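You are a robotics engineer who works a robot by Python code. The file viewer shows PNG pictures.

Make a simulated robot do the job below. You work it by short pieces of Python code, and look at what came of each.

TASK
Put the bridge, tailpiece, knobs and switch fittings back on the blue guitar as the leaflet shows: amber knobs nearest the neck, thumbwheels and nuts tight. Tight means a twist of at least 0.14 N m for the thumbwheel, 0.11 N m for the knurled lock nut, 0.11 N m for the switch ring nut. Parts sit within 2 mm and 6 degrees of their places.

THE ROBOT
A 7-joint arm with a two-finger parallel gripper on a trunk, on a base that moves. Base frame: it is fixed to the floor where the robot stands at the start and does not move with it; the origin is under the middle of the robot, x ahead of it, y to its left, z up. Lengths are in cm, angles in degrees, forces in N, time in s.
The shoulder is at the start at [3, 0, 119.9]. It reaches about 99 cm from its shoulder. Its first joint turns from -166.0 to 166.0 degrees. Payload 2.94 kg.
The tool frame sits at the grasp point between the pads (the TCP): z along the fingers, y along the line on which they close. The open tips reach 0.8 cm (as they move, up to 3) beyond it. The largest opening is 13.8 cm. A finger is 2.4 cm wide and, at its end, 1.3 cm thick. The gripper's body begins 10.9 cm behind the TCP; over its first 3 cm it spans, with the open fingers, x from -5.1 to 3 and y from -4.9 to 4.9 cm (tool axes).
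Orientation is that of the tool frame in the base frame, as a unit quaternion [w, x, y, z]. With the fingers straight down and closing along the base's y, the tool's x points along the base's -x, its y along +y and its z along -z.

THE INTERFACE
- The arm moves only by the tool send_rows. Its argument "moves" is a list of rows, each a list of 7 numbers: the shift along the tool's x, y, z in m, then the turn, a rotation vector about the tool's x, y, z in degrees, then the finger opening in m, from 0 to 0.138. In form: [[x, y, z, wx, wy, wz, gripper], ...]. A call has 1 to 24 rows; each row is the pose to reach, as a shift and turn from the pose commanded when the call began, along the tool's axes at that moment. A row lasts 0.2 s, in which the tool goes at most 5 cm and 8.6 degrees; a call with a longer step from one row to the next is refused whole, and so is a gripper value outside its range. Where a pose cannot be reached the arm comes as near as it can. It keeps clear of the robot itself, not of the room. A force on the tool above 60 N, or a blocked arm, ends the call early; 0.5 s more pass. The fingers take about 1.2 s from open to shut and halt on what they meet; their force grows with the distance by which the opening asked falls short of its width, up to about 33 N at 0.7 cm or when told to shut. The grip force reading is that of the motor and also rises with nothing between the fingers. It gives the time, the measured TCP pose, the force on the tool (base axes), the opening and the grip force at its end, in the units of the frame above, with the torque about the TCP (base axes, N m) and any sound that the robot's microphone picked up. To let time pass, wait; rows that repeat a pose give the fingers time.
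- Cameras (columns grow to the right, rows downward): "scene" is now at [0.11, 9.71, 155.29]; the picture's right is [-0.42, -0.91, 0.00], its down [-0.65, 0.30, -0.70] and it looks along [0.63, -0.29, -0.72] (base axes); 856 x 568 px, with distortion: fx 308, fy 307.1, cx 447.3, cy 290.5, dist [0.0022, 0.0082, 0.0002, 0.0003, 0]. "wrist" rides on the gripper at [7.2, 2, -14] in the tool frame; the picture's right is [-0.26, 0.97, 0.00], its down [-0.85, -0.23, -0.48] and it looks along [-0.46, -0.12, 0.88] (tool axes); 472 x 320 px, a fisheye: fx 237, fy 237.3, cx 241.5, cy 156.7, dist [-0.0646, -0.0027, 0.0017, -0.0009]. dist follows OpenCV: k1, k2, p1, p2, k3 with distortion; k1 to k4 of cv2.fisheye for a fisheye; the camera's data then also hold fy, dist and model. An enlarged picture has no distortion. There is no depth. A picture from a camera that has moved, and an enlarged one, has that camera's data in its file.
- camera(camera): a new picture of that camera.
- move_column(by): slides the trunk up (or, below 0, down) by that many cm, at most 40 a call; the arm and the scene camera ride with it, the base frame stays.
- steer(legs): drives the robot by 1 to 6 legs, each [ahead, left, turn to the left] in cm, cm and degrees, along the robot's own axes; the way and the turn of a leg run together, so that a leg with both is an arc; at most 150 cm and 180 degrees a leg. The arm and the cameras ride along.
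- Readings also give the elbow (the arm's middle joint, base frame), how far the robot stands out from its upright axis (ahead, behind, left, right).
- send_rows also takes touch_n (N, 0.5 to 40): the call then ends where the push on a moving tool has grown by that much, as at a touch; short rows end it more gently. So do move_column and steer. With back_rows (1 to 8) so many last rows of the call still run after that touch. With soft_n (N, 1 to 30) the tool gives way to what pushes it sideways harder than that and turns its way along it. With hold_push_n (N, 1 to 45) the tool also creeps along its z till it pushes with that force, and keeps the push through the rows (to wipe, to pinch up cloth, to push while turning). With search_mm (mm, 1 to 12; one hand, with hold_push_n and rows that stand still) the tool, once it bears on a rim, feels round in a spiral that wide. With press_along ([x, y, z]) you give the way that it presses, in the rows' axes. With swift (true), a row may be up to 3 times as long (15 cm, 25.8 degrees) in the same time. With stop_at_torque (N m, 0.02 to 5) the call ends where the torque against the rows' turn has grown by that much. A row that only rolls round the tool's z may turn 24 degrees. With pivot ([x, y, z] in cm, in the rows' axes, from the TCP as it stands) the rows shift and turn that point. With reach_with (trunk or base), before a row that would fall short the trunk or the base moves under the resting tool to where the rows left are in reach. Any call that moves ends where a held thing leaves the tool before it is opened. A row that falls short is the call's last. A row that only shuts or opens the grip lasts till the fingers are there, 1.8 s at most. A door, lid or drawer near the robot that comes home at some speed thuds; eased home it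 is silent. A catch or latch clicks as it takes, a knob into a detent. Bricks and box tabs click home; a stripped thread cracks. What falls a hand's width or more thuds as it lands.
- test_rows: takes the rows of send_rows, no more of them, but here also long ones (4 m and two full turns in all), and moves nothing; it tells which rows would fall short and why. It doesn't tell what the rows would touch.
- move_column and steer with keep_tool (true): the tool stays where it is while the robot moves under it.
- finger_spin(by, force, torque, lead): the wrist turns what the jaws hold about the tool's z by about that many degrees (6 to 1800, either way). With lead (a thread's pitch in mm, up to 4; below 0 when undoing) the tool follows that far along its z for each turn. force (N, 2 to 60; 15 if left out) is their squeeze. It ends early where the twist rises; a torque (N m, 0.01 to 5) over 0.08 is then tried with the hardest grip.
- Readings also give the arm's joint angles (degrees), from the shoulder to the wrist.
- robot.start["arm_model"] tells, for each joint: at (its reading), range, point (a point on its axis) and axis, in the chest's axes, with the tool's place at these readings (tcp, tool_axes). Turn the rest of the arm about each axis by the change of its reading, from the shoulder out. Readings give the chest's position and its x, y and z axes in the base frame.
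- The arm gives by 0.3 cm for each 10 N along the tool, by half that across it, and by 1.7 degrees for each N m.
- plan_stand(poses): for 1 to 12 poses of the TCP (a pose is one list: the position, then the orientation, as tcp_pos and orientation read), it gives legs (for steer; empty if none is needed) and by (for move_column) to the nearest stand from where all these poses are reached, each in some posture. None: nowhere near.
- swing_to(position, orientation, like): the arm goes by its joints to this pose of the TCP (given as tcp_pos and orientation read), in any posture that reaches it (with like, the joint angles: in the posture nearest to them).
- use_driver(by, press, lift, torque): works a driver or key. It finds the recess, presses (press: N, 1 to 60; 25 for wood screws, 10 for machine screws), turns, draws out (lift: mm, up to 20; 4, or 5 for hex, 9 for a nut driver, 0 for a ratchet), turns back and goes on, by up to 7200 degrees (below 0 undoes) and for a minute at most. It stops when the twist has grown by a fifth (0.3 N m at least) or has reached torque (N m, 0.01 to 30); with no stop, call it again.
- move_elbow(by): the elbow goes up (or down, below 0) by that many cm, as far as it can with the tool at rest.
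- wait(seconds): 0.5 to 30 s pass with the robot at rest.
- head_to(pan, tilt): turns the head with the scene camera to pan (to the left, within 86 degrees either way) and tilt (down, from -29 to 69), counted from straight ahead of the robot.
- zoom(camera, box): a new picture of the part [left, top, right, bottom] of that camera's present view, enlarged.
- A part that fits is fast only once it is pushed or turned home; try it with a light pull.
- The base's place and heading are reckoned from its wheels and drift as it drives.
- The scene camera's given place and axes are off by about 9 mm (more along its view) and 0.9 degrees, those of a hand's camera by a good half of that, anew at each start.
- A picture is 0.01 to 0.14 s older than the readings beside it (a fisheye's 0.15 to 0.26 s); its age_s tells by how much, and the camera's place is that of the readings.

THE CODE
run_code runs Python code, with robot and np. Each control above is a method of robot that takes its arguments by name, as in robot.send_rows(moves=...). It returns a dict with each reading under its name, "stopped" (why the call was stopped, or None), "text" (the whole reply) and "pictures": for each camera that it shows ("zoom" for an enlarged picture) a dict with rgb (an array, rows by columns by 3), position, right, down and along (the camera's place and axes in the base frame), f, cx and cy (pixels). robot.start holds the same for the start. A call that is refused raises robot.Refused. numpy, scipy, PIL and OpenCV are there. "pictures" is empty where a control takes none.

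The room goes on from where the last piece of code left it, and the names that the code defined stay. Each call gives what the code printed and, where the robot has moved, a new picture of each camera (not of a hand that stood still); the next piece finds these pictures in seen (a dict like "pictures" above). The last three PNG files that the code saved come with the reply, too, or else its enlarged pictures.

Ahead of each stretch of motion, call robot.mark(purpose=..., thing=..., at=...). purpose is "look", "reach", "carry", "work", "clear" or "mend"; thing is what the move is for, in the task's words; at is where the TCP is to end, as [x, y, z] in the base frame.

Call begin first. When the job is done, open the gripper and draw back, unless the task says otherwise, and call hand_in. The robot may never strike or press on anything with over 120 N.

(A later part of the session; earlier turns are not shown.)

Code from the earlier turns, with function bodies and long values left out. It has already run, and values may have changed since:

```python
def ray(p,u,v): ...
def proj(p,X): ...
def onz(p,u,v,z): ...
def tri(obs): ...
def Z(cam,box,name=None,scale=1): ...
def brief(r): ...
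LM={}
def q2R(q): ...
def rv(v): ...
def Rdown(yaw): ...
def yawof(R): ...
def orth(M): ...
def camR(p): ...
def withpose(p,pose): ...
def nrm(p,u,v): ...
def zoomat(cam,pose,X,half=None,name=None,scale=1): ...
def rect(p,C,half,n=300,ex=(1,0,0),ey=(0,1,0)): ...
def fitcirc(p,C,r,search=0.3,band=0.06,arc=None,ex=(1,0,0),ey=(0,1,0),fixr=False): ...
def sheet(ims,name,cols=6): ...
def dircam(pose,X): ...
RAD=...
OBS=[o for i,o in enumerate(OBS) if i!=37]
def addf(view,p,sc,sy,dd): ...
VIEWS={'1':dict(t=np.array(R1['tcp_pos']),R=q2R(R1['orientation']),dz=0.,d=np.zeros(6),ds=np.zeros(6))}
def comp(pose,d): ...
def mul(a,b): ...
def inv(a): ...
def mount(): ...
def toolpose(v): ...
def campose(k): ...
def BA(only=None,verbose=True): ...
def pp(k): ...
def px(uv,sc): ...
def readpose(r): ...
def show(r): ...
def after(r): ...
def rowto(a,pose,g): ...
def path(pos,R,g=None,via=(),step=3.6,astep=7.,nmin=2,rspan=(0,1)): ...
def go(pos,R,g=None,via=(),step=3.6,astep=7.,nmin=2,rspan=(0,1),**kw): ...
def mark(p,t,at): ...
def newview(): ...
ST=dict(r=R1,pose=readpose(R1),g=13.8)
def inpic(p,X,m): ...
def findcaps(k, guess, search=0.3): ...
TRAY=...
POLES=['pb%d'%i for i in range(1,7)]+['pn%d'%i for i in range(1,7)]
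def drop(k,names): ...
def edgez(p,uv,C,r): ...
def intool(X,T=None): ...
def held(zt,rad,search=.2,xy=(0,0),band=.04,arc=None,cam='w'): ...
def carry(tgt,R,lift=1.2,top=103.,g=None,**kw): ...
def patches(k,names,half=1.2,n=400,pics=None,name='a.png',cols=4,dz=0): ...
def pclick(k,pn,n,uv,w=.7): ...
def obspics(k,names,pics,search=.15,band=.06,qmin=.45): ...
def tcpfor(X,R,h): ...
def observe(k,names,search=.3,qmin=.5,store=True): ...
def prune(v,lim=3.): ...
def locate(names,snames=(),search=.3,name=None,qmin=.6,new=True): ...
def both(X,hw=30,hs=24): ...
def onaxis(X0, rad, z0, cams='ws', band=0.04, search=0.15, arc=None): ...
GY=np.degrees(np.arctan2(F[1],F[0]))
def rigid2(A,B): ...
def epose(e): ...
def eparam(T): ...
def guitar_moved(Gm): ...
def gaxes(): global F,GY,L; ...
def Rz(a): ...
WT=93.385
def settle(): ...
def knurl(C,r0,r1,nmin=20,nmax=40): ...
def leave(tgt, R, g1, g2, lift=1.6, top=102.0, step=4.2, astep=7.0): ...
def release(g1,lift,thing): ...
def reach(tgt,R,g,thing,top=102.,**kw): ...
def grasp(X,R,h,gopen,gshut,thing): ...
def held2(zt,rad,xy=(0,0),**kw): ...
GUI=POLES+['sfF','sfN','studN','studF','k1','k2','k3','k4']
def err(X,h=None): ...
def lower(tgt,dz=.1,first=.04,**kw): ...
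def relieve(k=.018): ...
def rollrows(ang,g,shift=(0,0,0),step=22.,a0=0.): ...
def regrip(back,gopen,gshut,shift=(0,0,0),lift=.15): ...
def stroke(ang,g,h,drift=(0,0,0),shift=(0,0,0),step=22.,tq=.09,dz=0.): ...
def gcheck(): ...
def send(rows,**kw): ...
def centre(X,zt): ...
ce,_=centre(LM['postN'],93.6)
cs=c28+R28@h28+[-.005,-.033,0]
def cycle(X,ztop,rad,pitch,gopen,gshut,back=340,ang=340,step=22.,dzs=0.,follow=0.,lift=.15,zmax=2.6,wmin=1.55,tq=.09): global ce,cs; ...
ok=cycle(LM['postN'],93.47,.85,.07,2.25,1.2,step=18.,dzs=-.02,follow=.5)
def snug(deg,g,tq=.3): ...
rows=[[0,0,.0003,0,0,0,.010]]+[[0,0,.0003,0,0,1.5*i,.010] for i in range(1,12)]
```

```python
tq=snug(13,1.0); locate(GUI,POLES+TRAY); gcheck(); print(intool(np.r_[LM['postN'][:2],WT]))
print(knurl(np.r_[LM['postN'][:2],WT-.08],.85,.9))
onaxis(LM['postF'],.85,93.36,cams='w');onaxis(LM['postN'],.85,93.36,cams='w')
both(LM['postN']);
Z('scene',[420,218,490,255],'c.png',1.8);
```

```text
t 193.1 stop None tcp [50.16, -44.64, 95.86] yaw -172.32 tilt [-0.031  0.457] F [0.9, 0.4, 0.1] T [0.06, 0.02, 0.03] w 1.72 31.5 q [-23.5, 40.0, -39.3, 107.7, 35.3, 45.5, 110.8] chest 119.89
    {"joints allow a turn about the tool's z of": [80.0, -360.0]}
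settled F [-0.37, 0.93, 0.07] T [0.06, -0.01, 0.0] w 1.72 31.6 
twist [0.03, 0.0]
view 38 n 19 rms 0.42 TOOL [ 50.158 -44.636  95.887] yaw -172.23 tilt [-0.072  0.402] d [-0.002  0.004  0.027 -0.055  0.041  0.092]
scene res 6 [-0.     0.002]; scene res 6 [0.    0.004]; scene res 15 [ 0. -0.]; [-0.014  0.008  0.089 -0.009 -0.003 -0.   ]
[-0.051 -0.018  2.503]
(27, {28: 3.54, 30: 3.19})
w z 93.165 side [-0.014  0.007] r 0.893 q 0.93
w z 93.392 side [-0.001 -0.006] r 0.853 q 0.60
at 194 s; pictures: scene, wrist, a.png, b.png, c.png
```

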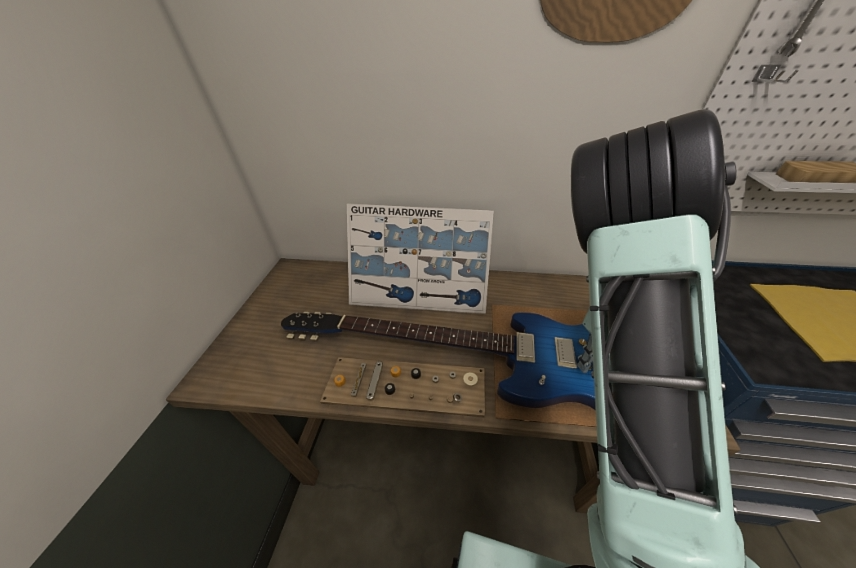

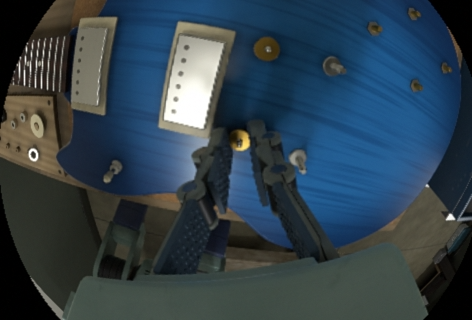

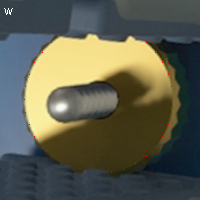

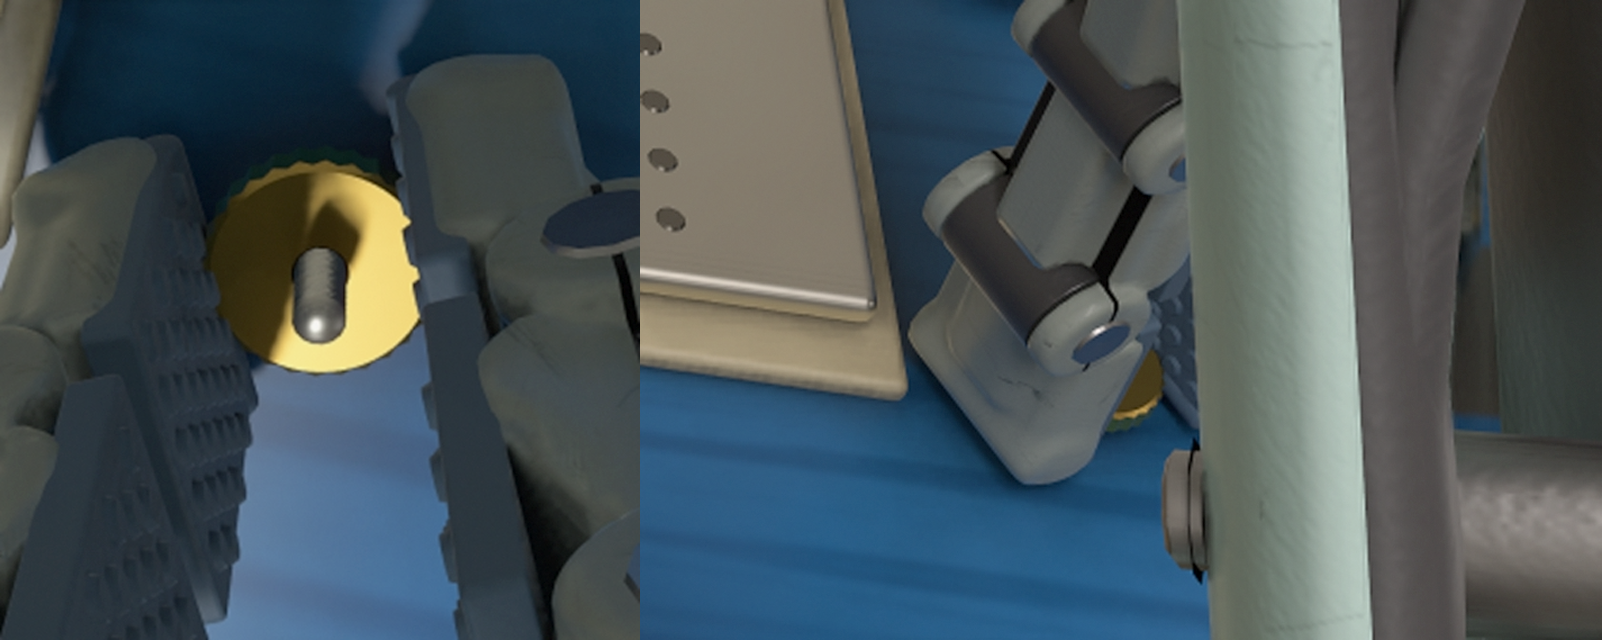

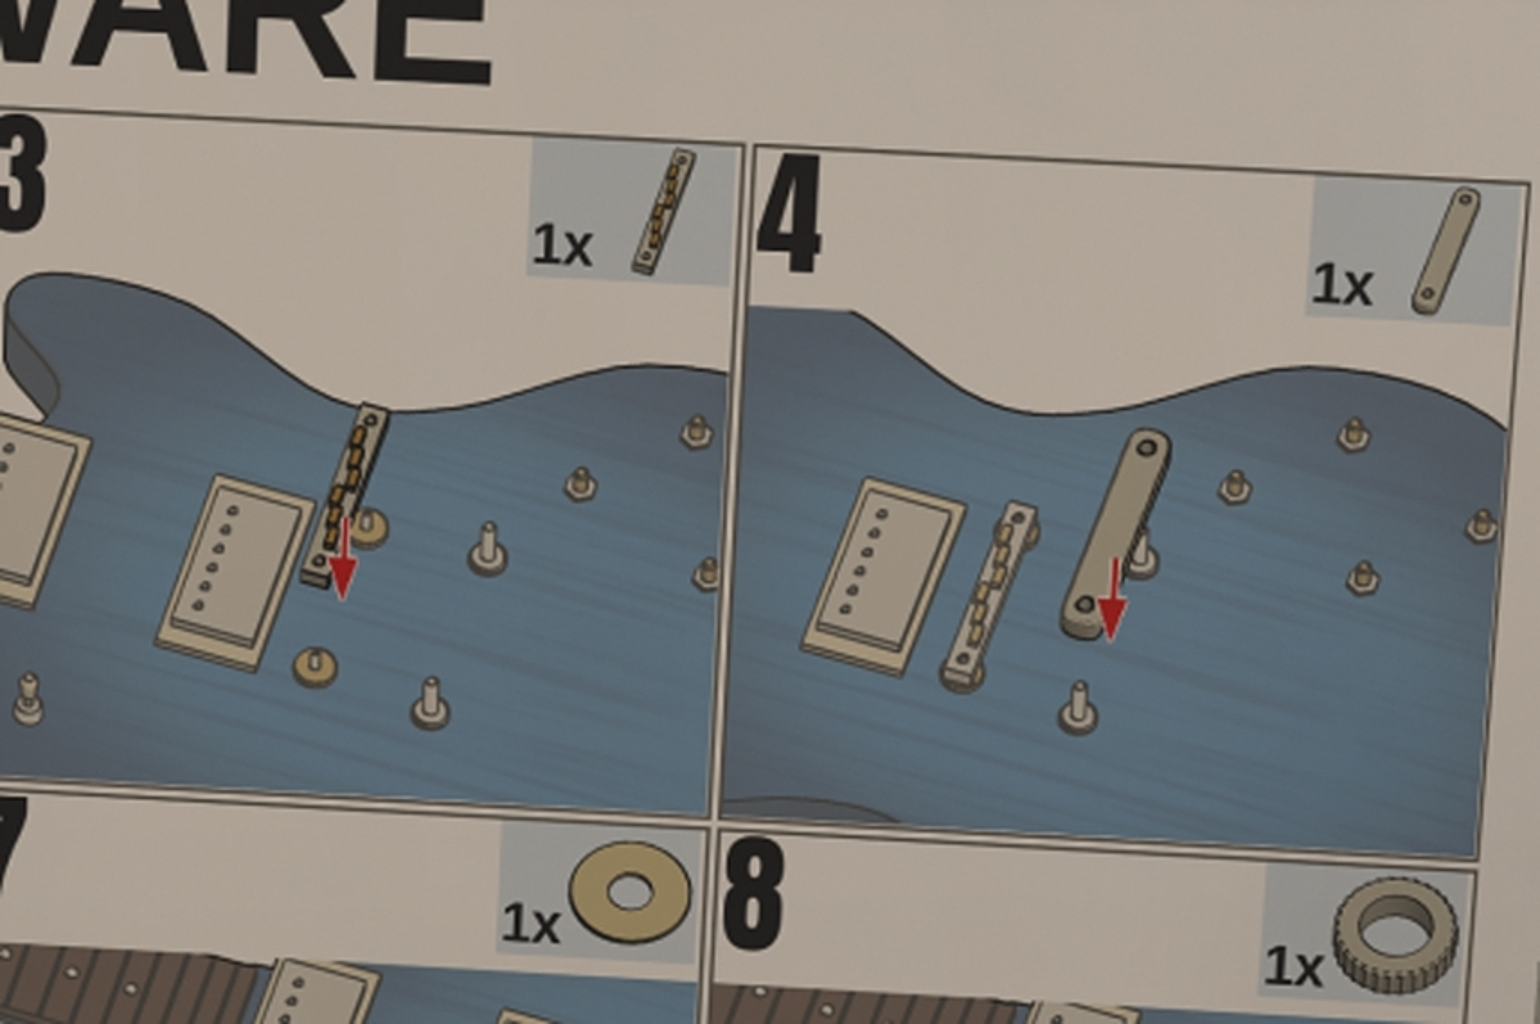

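```python
r=send([[0,0,0,0,0,a,.010] for a in (.8,1.6,2.2,2.6,2.9)],stop_at_torque=.32); print(r['text'][-260:])
settle(); locate(GUI); print(knurl(np.r_[LM['postN'][:2],WT-.08],.85,.9))
both(LM['postN']);
```

```text
t 194.7 stop None tcp [50.17, -44.64, 95.86] yaw -175.19 tilt [-0.134  0.453] F [-3.0, 0.6, 0.8] T [0.0, 0.01, 0.03] w 1.68 31.0 q [-23.9, 40.3, -39.9, 107.4, 35.8, 46.0, 113.5] chest 119.89
    {"joints allow a turn about the tool's z of": [80.0, -360.0]}
down, up): [-41.9, 3.5]
robot x, y, heading: [7.88, -17.46, -26.7]
stands out: [59.3, 28.3, 28.3, 28.3]
chest position: [8.0, -17.67, 119.89]
chest axes: [[0.8967, -0.4426, 0.0002], [0.4426, 0.8967, 0.0001], [-0.0002, 0.0001, 1.0]]
head pan, tilt: [15.0, 42.0]
settled F [-2.44, 0.43, -0.33] T [-0.02, 0.03, 0.02] w 1.68 31.7 
view 39 n 18 rms 0.48 TOOL [ 50.175 -44.643  95.886] yaw -175.24 tilt [-0.248  0.523] d [-0.105 -0.013  0.026 -0.155 -0.01   0.058]
(27, {28: 3.48, 30: 2.99})
at 195 s; pictures: scene, wrist, b.png
```

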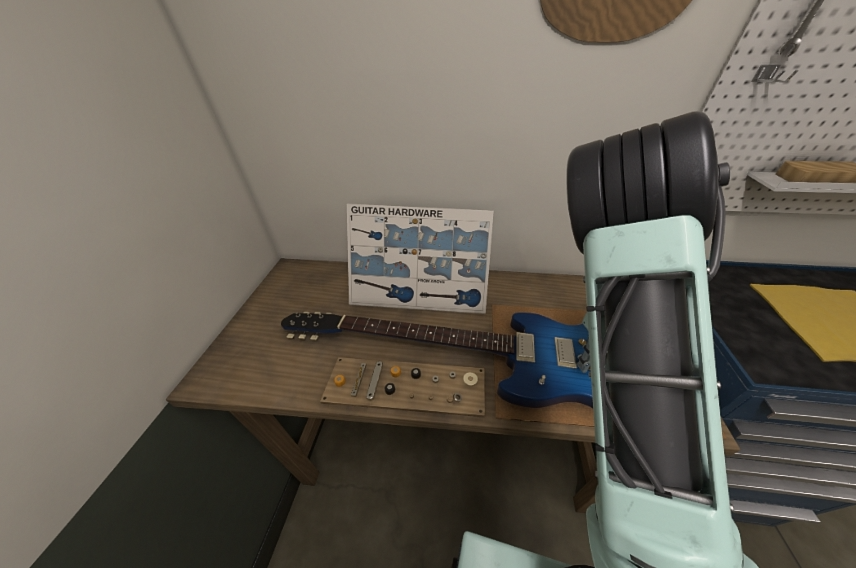

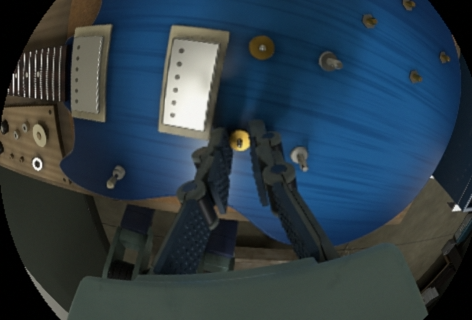

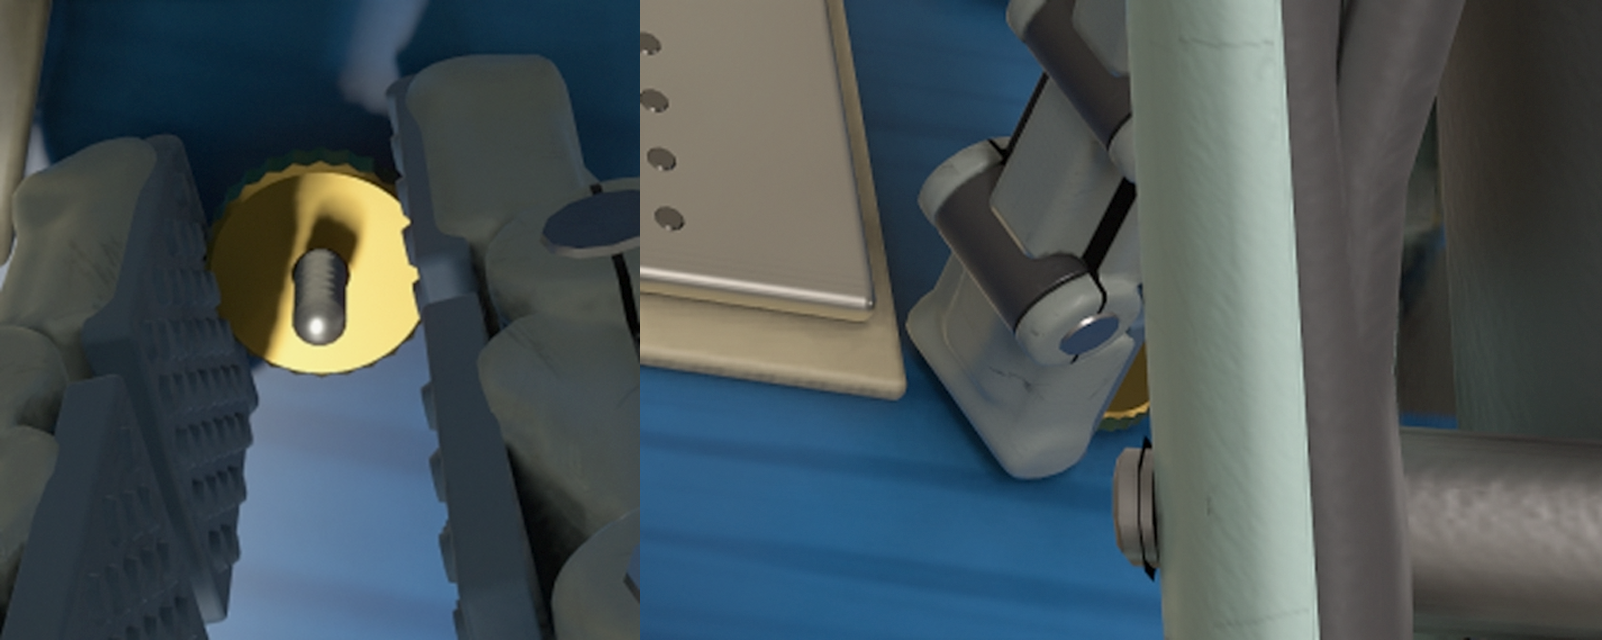

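```python
def capw():
    c=findcaps('w'+ST['v'],[ST['r']['grip_width']/2+1.36,-.73],.1); print('cap span %.3f'%(c[0][1][1]-c[1][1][1]),'z',c[0][1][2],c[1][1][2])
capw()
r=send([[0,0,0,0,0,a,.010] for a in (.9,1.8,2.5,3.0,3.3)],stop_at_torque=.3)
settle(); locate(GUI); print(knurl(np.r_[LM['postN'][:2],WT-.08],.85,.9)); capw()
both(LM['postN']);
```

```text
cap span 4.361 z -0.7344692642160799 -0.7360564017941322
t 196.4 stop None tcp [50.28, -44.64, 95.86] yaw -178.17 tilt [-0.24   0.684] F [-0.2, 3.1, -1.1] T [0.05, 0.0, 0.1] w 1.68 31.1 q [-24.1, 40.7, -40.5, 107.3, 36.5, 46.5, 115.8] chest 119.89
    {"joints allow a turn about the tool's z of": [80.0, -360.0]}
settled F [-0.41, 2.49, -0.12] T [0.12, -0.01, 0.1] w 1.68 31.4 
view 40 n 18 rms 0.70 TOOL [ 50.17  -44.658  95.89 ] yaw -178.23 tilt [-0.116  0.734] d [-0.1   -0.028  0.03   0.277 -0.007  0.279]
(27, {28: 3.12, 30: 2.42})
cap span 4.356 z -0.7348823307619945 -0.7370043203102294
at 197 s; pictures: scene, wrist, b.png
```

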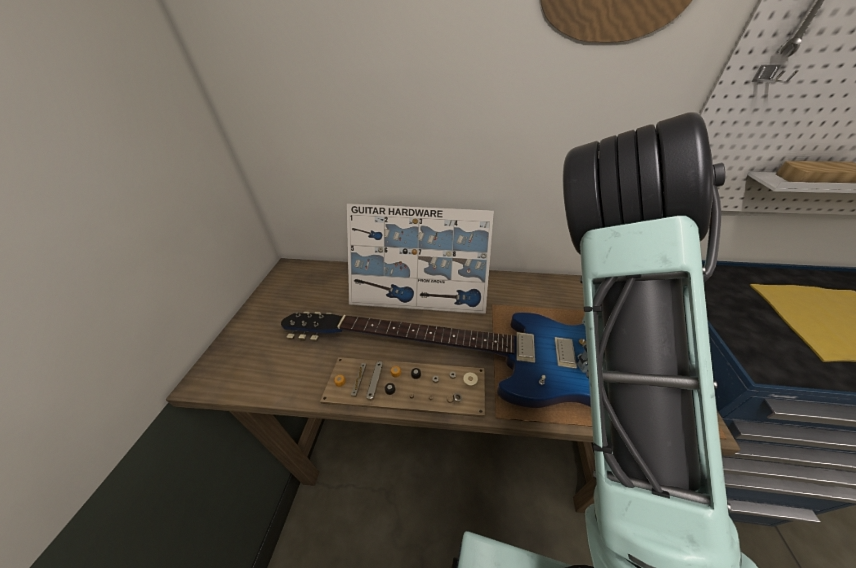

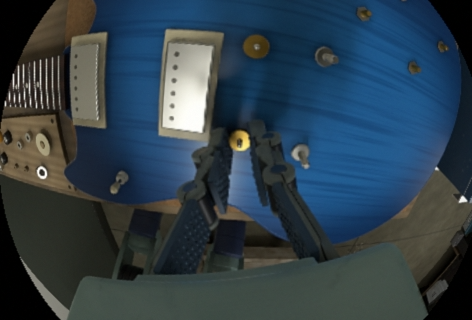

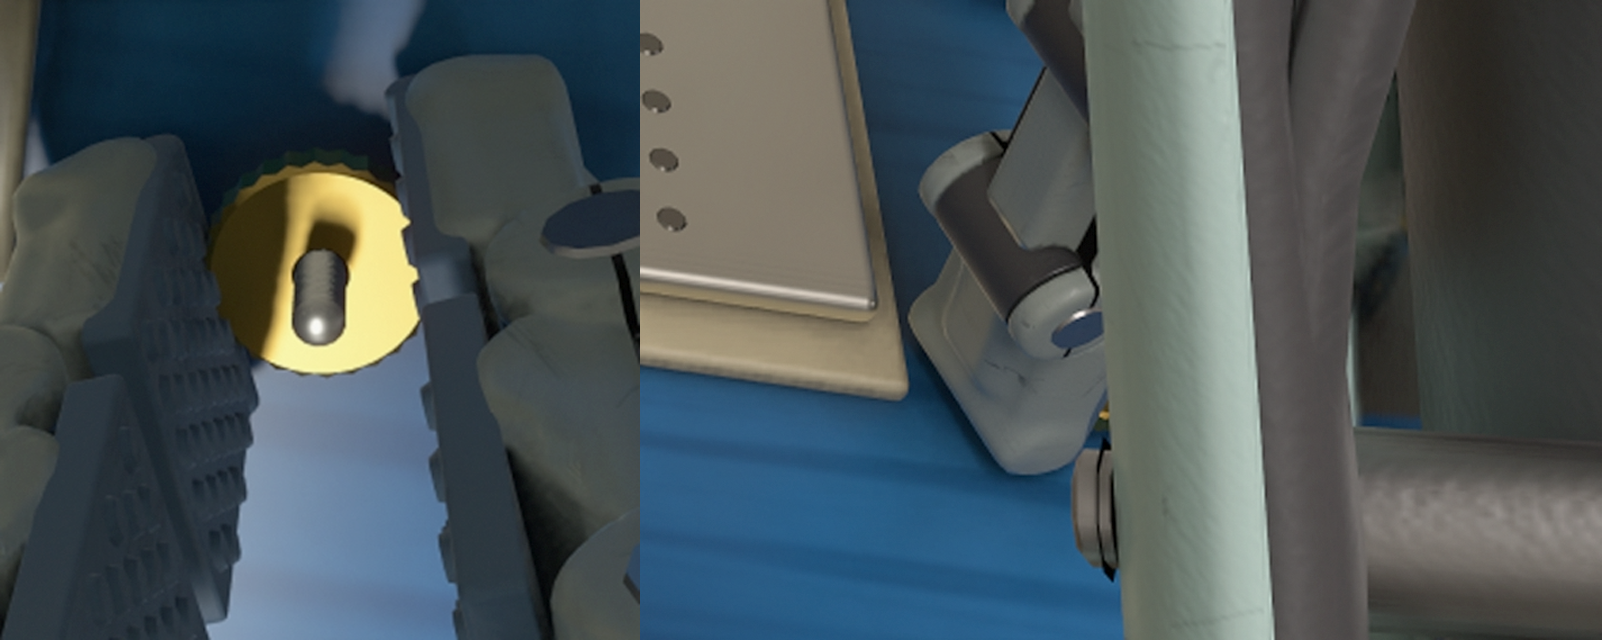

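```python
r=send([[0,0,0,0,0,a,.010] for a in (.9,1.8,2.5,3.0,3.3)],stop_at_torque=.25)
settle(); locate(GUI); print(knurl(np.r_[LM['postN'][:2],WT-.08],.85,.9)); capw()
both(LM['postN']);
```

```text
t 198.1 stop None tcp [50.27, -44.63, 95.86] yaw 178.40 tilt [-0.105  0.689] F [-0.8, 0.7, 3.0] T [-0.02, -0.01, 0.25] w 1.68 31.9 q [-24.8, 40.8, -41.2, 107.5, 37.2, 46.4, 118.7] chest 119.9
    {"joints allow a turn about the tool's z of": [70.0, -360.0]}
settled F [0.09, 0.76, 2.78] T [-0.05, 0.04, 0.15] w 1.68 31.2 
drop (np.float64(4.404397592150698), 'w41', 'sfN')
view 41 n 18 rms 0.63 TOOL [ 50.168 -44.652  95.886] yaw 178.38 tilt [-0.064  0.543] d [-0.102 -0.022  0.026 -0.144  0.074  0.099]
(27, {28: 2.83, 30: 2.02})
cap span 4.357 z -0.7352061167540554 -0.7381758585002354
at 199 s; pictures: scene, wrist, b.png
```

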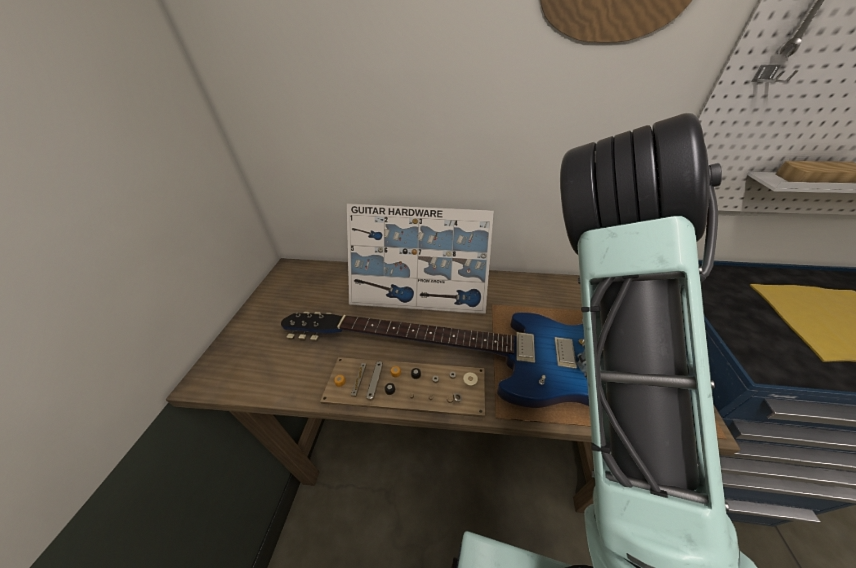

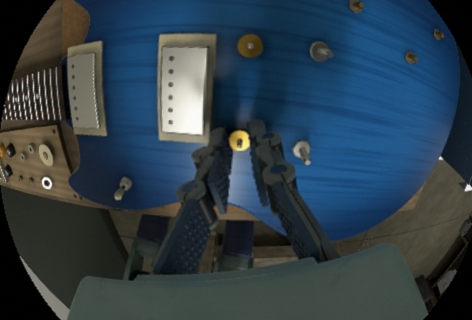

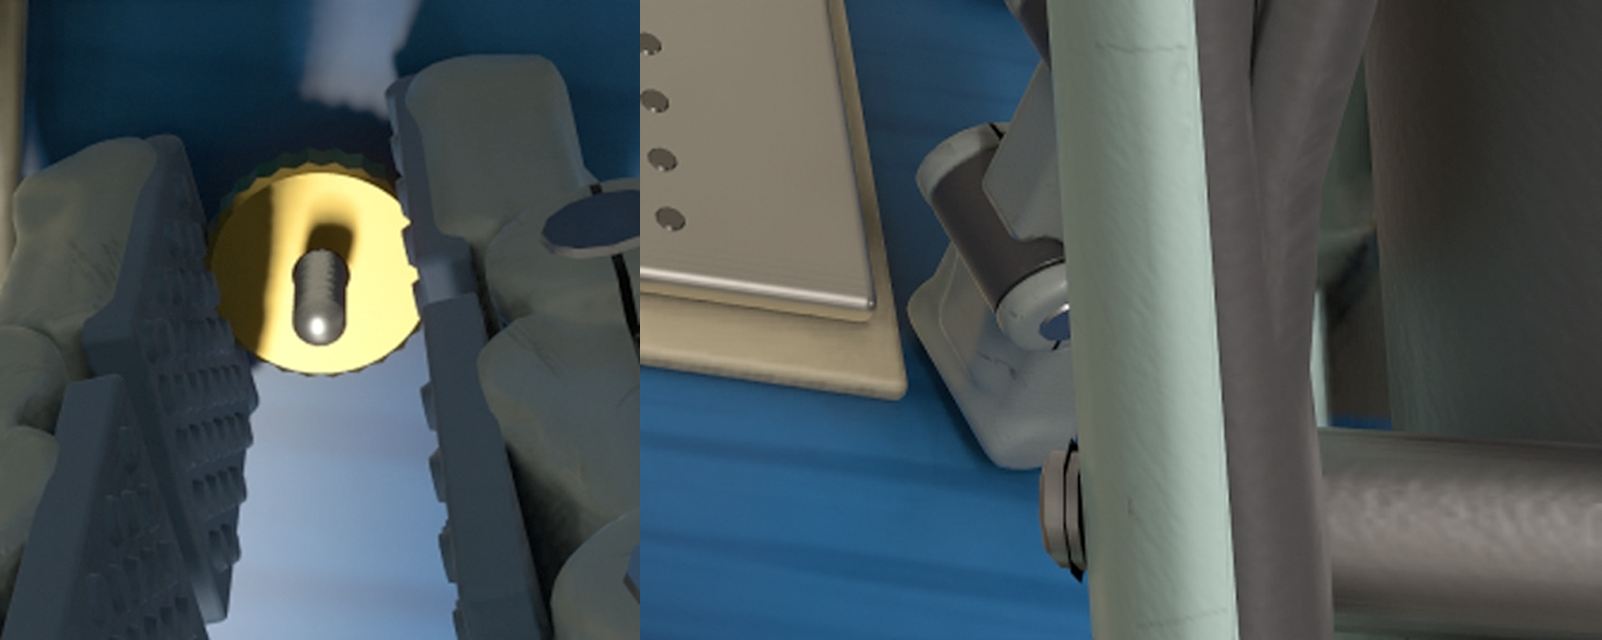

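```python
src=open('lib3.py').read()
src=src[src.index('def path('):src.index('def send(')].replace("ur=np.clip((u-rspan[0])","ur=np.clip(((u if ang*1.3/n<8.2 else t)-rspan[0])")
exec(src)
def release(g1,lift,thing,pre=0.):
    a=ST['pose']; mark('clear',thing,a[0]+[0,0,lift]); b=(a[0]+[0,0,pre],a[1])
    r=send(([rowto(a,b,ST['g'])] if pre else [])+[rowto(a,b,g1),rowto(a,(a[0]+[0,0,lift*.35],a[1]),g1),rowto(a,(a[0]+[0,0,lift],a[1]),g1)]); return r
for v_ in VIEWS:
    if int(v_)>18 and v_ not in ('22','24','27','33','38'): VIEWS[v_]['use']=False
BA(); gaxes()
d=LM['brF']-LM['brN']; by=np.degrees(np.arctan2(d[1],d[0])); BC=(LM['brF']+LM['brN'])/2; print(by,BC,np.linalg.norm(d),LM['scrNR'],LM['postN'],GY)
ST['pose']=toolpose('41')
release(2.1,2.2,'thumbwheel',pre=.1)
r=reach(BC+[0,0,2.27+1.8],by,2.3,'bridge')
settle(); ims=locate(TRAY,TRAY); print(intool(LM['brN']),intool(LM['brF']))
both(BC,70,40);
```

```text
chi2 116.8 dof 930  med err 0.0035 cm
worst [('s1', 'scrFL', np.float64(0.038), np.float64(2.2)), ('w10', 'flN', np.float64(0.035), np.float64(1.8)), ('s1', 'tip', np.float64(0.112), np.float64(1.5)), ('w1', 'capM', np.float64(0.02), np.float64(1.4)), ('w24', 'sfF', np.float64(0.036), np.float64(1.4)), ('w33', 'sfF', np.float64(0.022), np.float64(1.3))]
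mount [ 0.249 -0.005 -0.328  0.112 -0.145 -1.019] [0.029 0.016 0.1   0.042 0.052 0.054]
scene [ 0.547  0.97   0.343 -0.295  0.788 -0.712] [0.101 0.087 0.138 0.046 0.064 0.064]
18 [ 0.029  0.113 -0.005 -0.081 -0.057 -0.003] [0. 0. 0. 0. 0. 0.]
22 [-0.086 -0.035 -0.015 -0.006  0.024  0.044] [ 0.002 -0.    -0.018 -0.002  0.     0.001]
24 [-0.027 -0.081  0.068 -0.099 -0.048  0.005] [ 0.002 -0.002 -0.018 -0.003 -0.001  0.005]
27 [ 0.078  0.012  0.033 -0.061  0.011 -0.033] [-0.004 -0.006 -0.    -0.004  0.003 -0.01 ]
33 [-0.085 -0.076 -0.005 -0.004 -0.017  0.024] [-0.006 -0.007  0.016 -0.005  0.001 -0.01 ]
38 [-0.015  0.043  0.004 -0.011  0.042  0.041] [-0.008  0.006  0.07  -0.004 -0.005  0.003]
-16.76967575283445 [60.203  9.351 89.644] 7.3912708383270775 [ 46.612 -17.466  88.852] [ 50.101 -44.569  94.291] -21.39246024359375
t 199.9 stop None tcp [50.1, -44.51, 98.03] yaw 177.94 tilt [0.123 0.456] F [0.4, 0.1, 0.5] T [0.02, -0.01, 0.0] w 2.06 0.1 q [-26.4, 38.5, -43.2, 107.4, 35.2, 48.6, 120.6] chest 119.89
    {"joints allow a turn about the tool's z of": [70.0, -360.0]}
t 205.0 stop None tcp [59.98, 9.39, 93.63] yaw -17.02 tilt [-0.34   0.051] F [0.2, 0.0, 0.5] T [0.01, -0.01, -0.04] w 2.41 0.0 q [-56.5, 47.5, -0.9, 84.5, 1.3, 48.4, 45.7] chest 119.89
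    {"joints allow a turn about the tool's z of": [160.0, -250.0]}
settled F [0.13, 0.3, 0.17] T [-0.04, 0.02, 0.0] w 2.41 0.0 
view 42 n 2 rms 0.78 TOOL [60.178  9.422 93.698] yaw -16.88 tilt [-0.294  0.141] d [ 0.228  0.012  0.028 -0.023 -0.029  0.146]
[ 3.628 -0.071  4.075] [-3.763 -0.057  4.032]
at 206 s; pictures: scene, wrist, b.png
```

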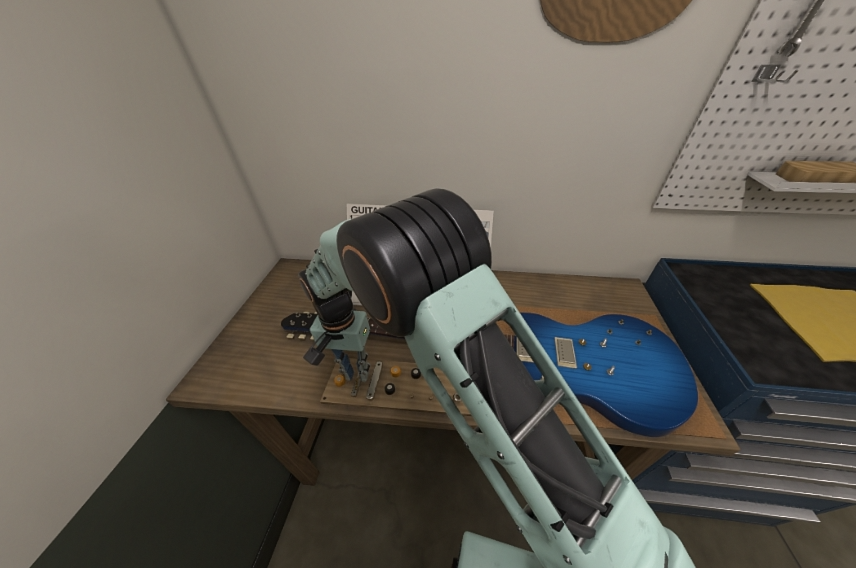

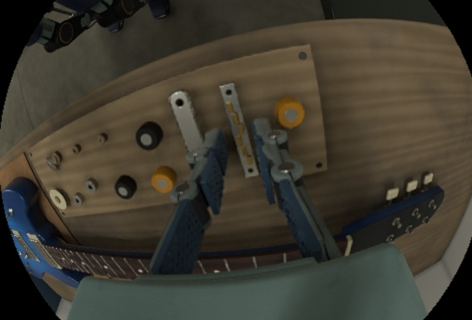

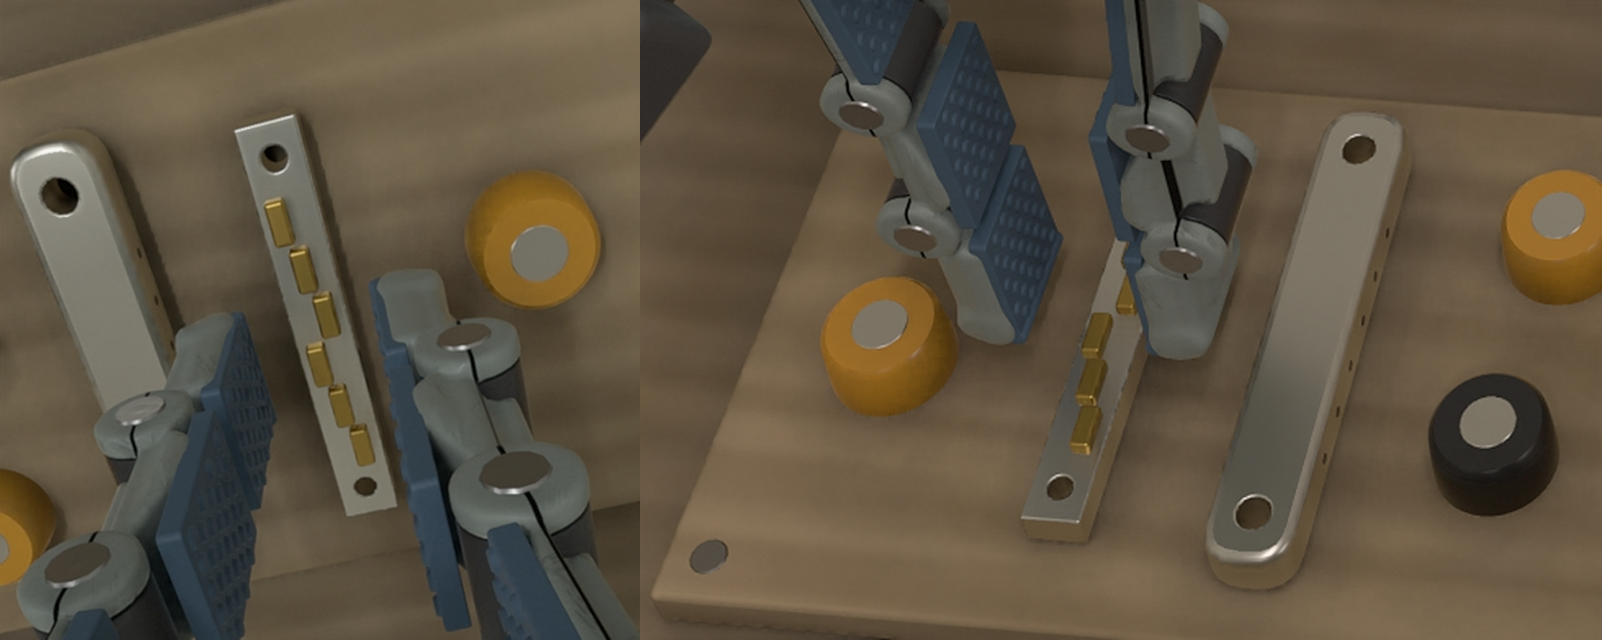

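```python
_locate=locate
def locate(names,snames=(),search=.35,name=None,qmin=.6,new=True):
    ims=_locate(names,snames,search,name,qmin,new)
    if np.linalg.norm(VIEWS[ST['v']]['d'][:2])>.18 or sum(o[0]=='w'+ST['v'] for o in OBS)<5:
        ims=_locate(names,(),.45,name,qmin,False)
    return ims
RAD.update(brN=.245,brF=.245,tpN=.338,tpF=.338)
ims=locate(TRAY,new=False,name='c.png'); print(intool(LM['brN']),intool(LM['brF']))
if sum(o[0]=='w'+ST['v'] for o in OBS)>5:
    r=grasp(BC,ST['pose'][1]@Rz(yawof(ST['pose'][1])-by),[0,-.005,2.27],2.3,.55,'bridge')
    TRAY.remove('brN'); TRAY.remove('brF')
    locate(TRAY)
    hb=[]
    for n in ('brN','brF'):
        x=intool(LM[n]); hb.append(held(x[2],.245,xy=x[:2])[0])
    both(BC,70,40);
```

```text
view 42 n 3 rms 0.74 TOOL [60.161  9.423 93.701] yaw -16.97 tilt [-0.329  0.084] d [ 0.211  0.013  0.031 -0.08   0.006  0.048]
view 42 n 2 rms 0.76 TOOL [60.153  9.411 93.727] yaw -16.95 tilt [-0.303  0.142] d [ 0.203  0.001  0.057 -0.022 -0.02   0.075]
[ 3.606 -0.058  4.105] [-3.785 -0.035  4.06 ]
at 206 s; pictures: c.png
```

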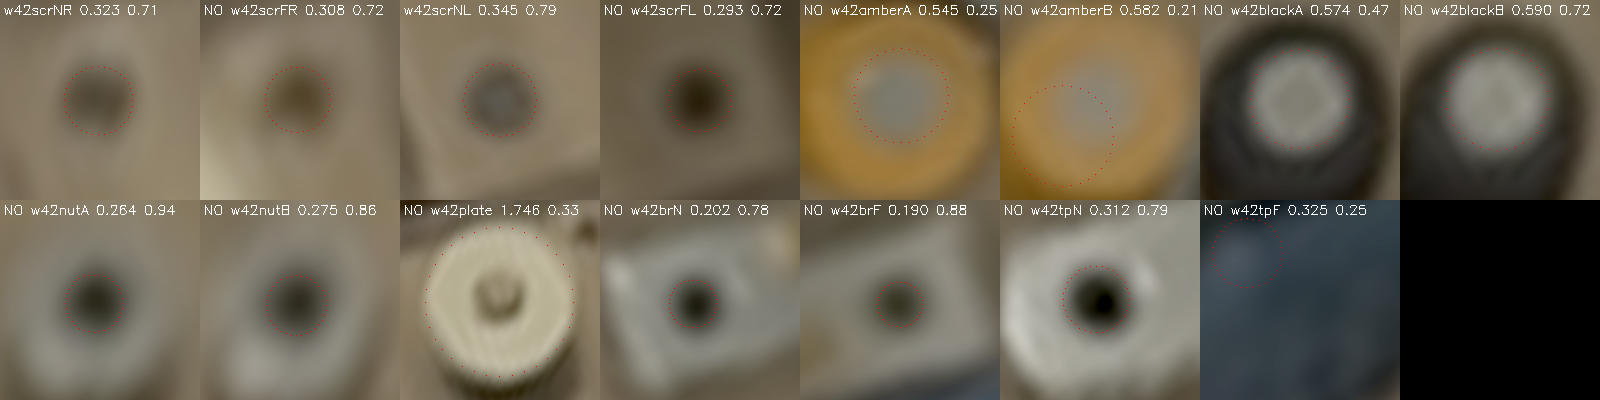

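```python
src=open('lib6.py').read().replace("if inpic(q,LM[n],RAD[n]+.3)),None)","if q['f']>850 and inpic(q,LM[n],RAD[n]+.3)),None)"); open('lib6.py','w').write(src)
exec(src[:src.index('def prune')])
ims=locate(TRAY,new=False,name='c.png'); print(intool(LM['brN']),intool(LM['brF']))
if sum(o[0]=='w'+ST['v'] for o in OBS)>5:
    r=grasp(BC,ST['pose'][1]@Rz(yawof(ST['pose'][1])-by),[0,-.005,2.27],2.3,.55,'bridge')
    TRAY.remove('brN'); TRAY.remove('brF')
    locate(TRAY)
    hb=[]
    for n in ('brN','brF'):
        x=intool(LM[n]); hb.append(held(x[2],.245,xy=x[:2])[0])
    both(BC,70,40);
```

```text
view 42 n 13 rms 0.93 TOOL [60.108  9.383 93.684] yaw -16.97 tilt [-0.3    0.112] d [ 0.158 -0.027  0.014 -0.052 -0.023  0.051]
[ 3.572 -0.017  4.06 ] [-3.819  0.009  4.018]
t 207.5 stop None tcp [60.21, 9.13, 92.0] yaw -16.44 tilt [-0.21   0.146] F [0.5, 0.6, -0.7] T [-0.02, 0.0, -0.01] w 1.21 27.3 q [-56.2, 49.2, -0.8, 84.6, 1.1, 46.4, 45.1] chest 119.89
    {"joints allow a turn about the tool's z of": [160.0, -250.0]}
view 43 n 10 rms 0.87 TOOL [60.267  9.207 91.914] yaw -16.48 tilt [-0.233  0.126] d [ 0.057  0.077 -0.086 -0.02   0.022 -0.04 ]
held [ 3.761 -0.004  2.289] world [56.649 10.275 89.643] r 0.251 q 0.97
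held [-3.602 -0.002  2.254] world [63.711  8.189 89.645] r 0.250 q 0.44
at 208 s; pictures: scene, wrist, c.png, b.png
```

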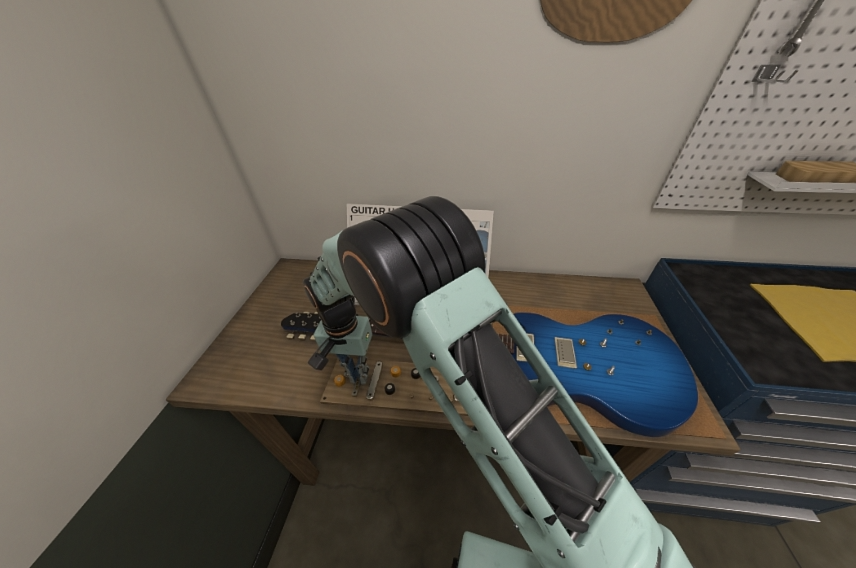

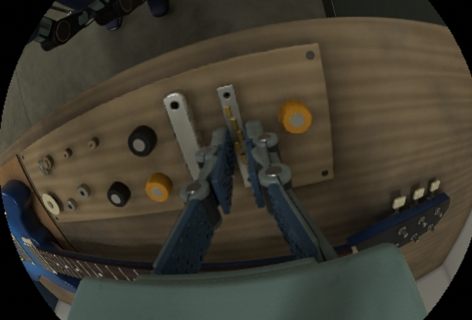

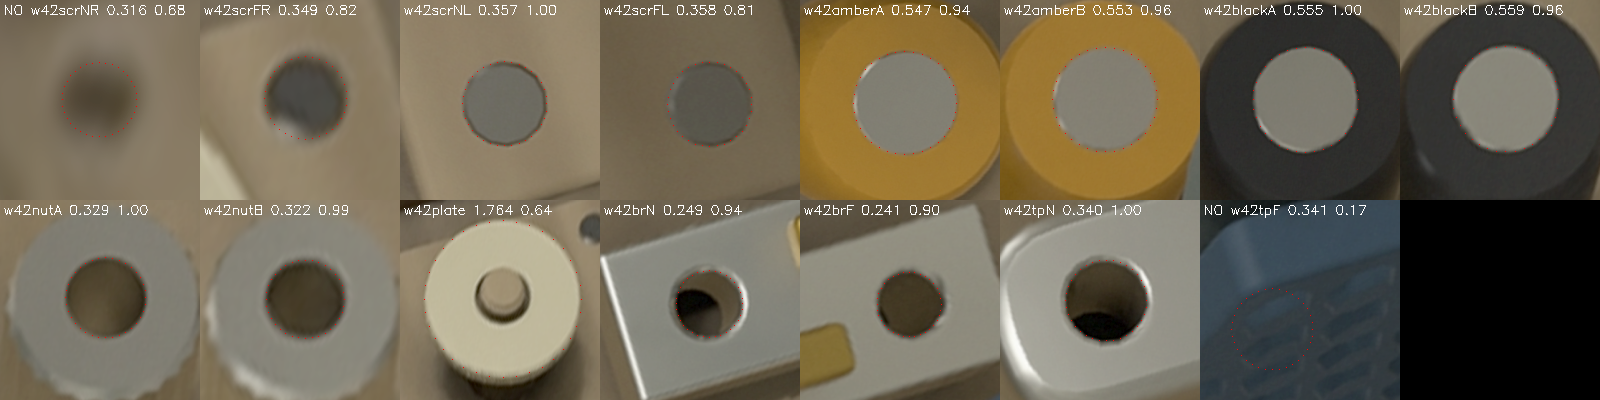

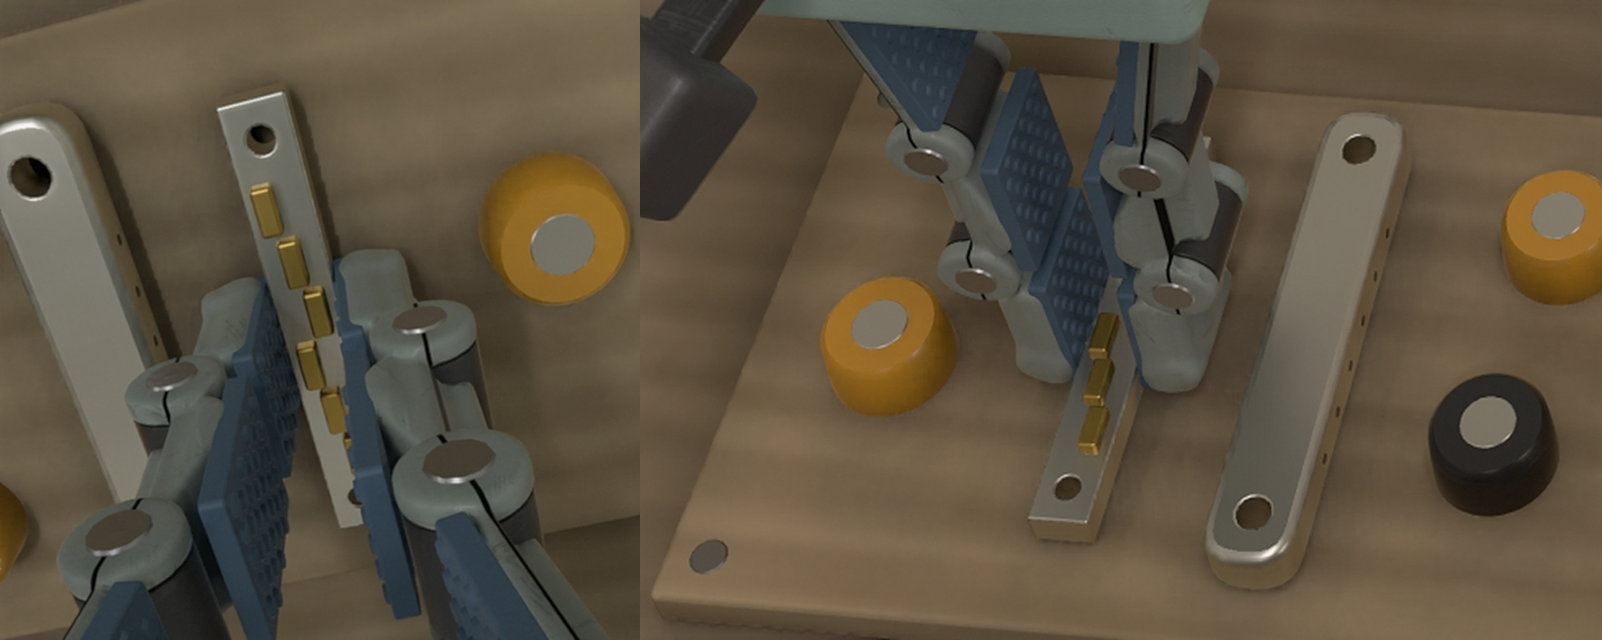

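```python
H=np.array([.065,-.004,3.07]); R=Rdown(GY); PC=(LM['postN']+LM['postF'])/2
tgt=tcpfor(PC+[0,0,.35],R,H)
mark('carry','bridge',tgt)
r=carry(tgt,R,lift=1.6,top=102.5)
settle(); ims=locate(GUI,POLES+TRAY); gcheck()
h=held2(2.289,.25,xy=hb[0][:2])
HN=np.array([3.761,-.004,3.089]); HF=np.array([-3.635,-.003,3.054])
err(LM['postN'],HN); err(LM['postF'],HF)
both(PC,70,40);
```

```text
t 212.6 stop None tcp [53.59, -45.74, 97.65] yaw -21.56 tilt [-0.043 -0.225] F [0.7, -0.8, 0.1] T [-0.03, 0.0, 0.01] w 1.21 27.1 q [-1.4, 35.5, -9.3, 99.9, 7.4, 45.1, -16.1] chest 119.82
    {"joints allow a turn about the tool's z of": [230.0, -210.0]}
settled F [0.07, 0.19, -0.85] T [0.04, 0.01, 0.01] w 1.21 27.4 
view 44 n 15 rms 0.42 TOOL [ 53.624 -45.758  97.813] yaw -21.58 tilt [ 0.016 -0.204] d [ 0.034 -0.028  0.113  0.021 -0.059 -0.012]
scene res 6 [0.003 0.001]; scene res 6 [-0.002  0.001]; scene res 13 [ 0.001 -0.001]; [-0.003  0.003  0.02  -0.003 -0.001 -0.002]
held [ 3.757 -0.007  2.289] world [ 50.129 -44.391  95.518] r 0.252 q 0.76
held [ 3.767 -0.001  2.289] world [ 50.122 -44.382  95.518] r 0.244 q 0.81
held 3d [ 3.753 -0.009  2.307] miss 0.00010827533139890863
offset [0.025 0.179 0.427]
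offset [0.002 0.164 0.48 ]
at 213 s; pictures: scene, wrist, b.png
```

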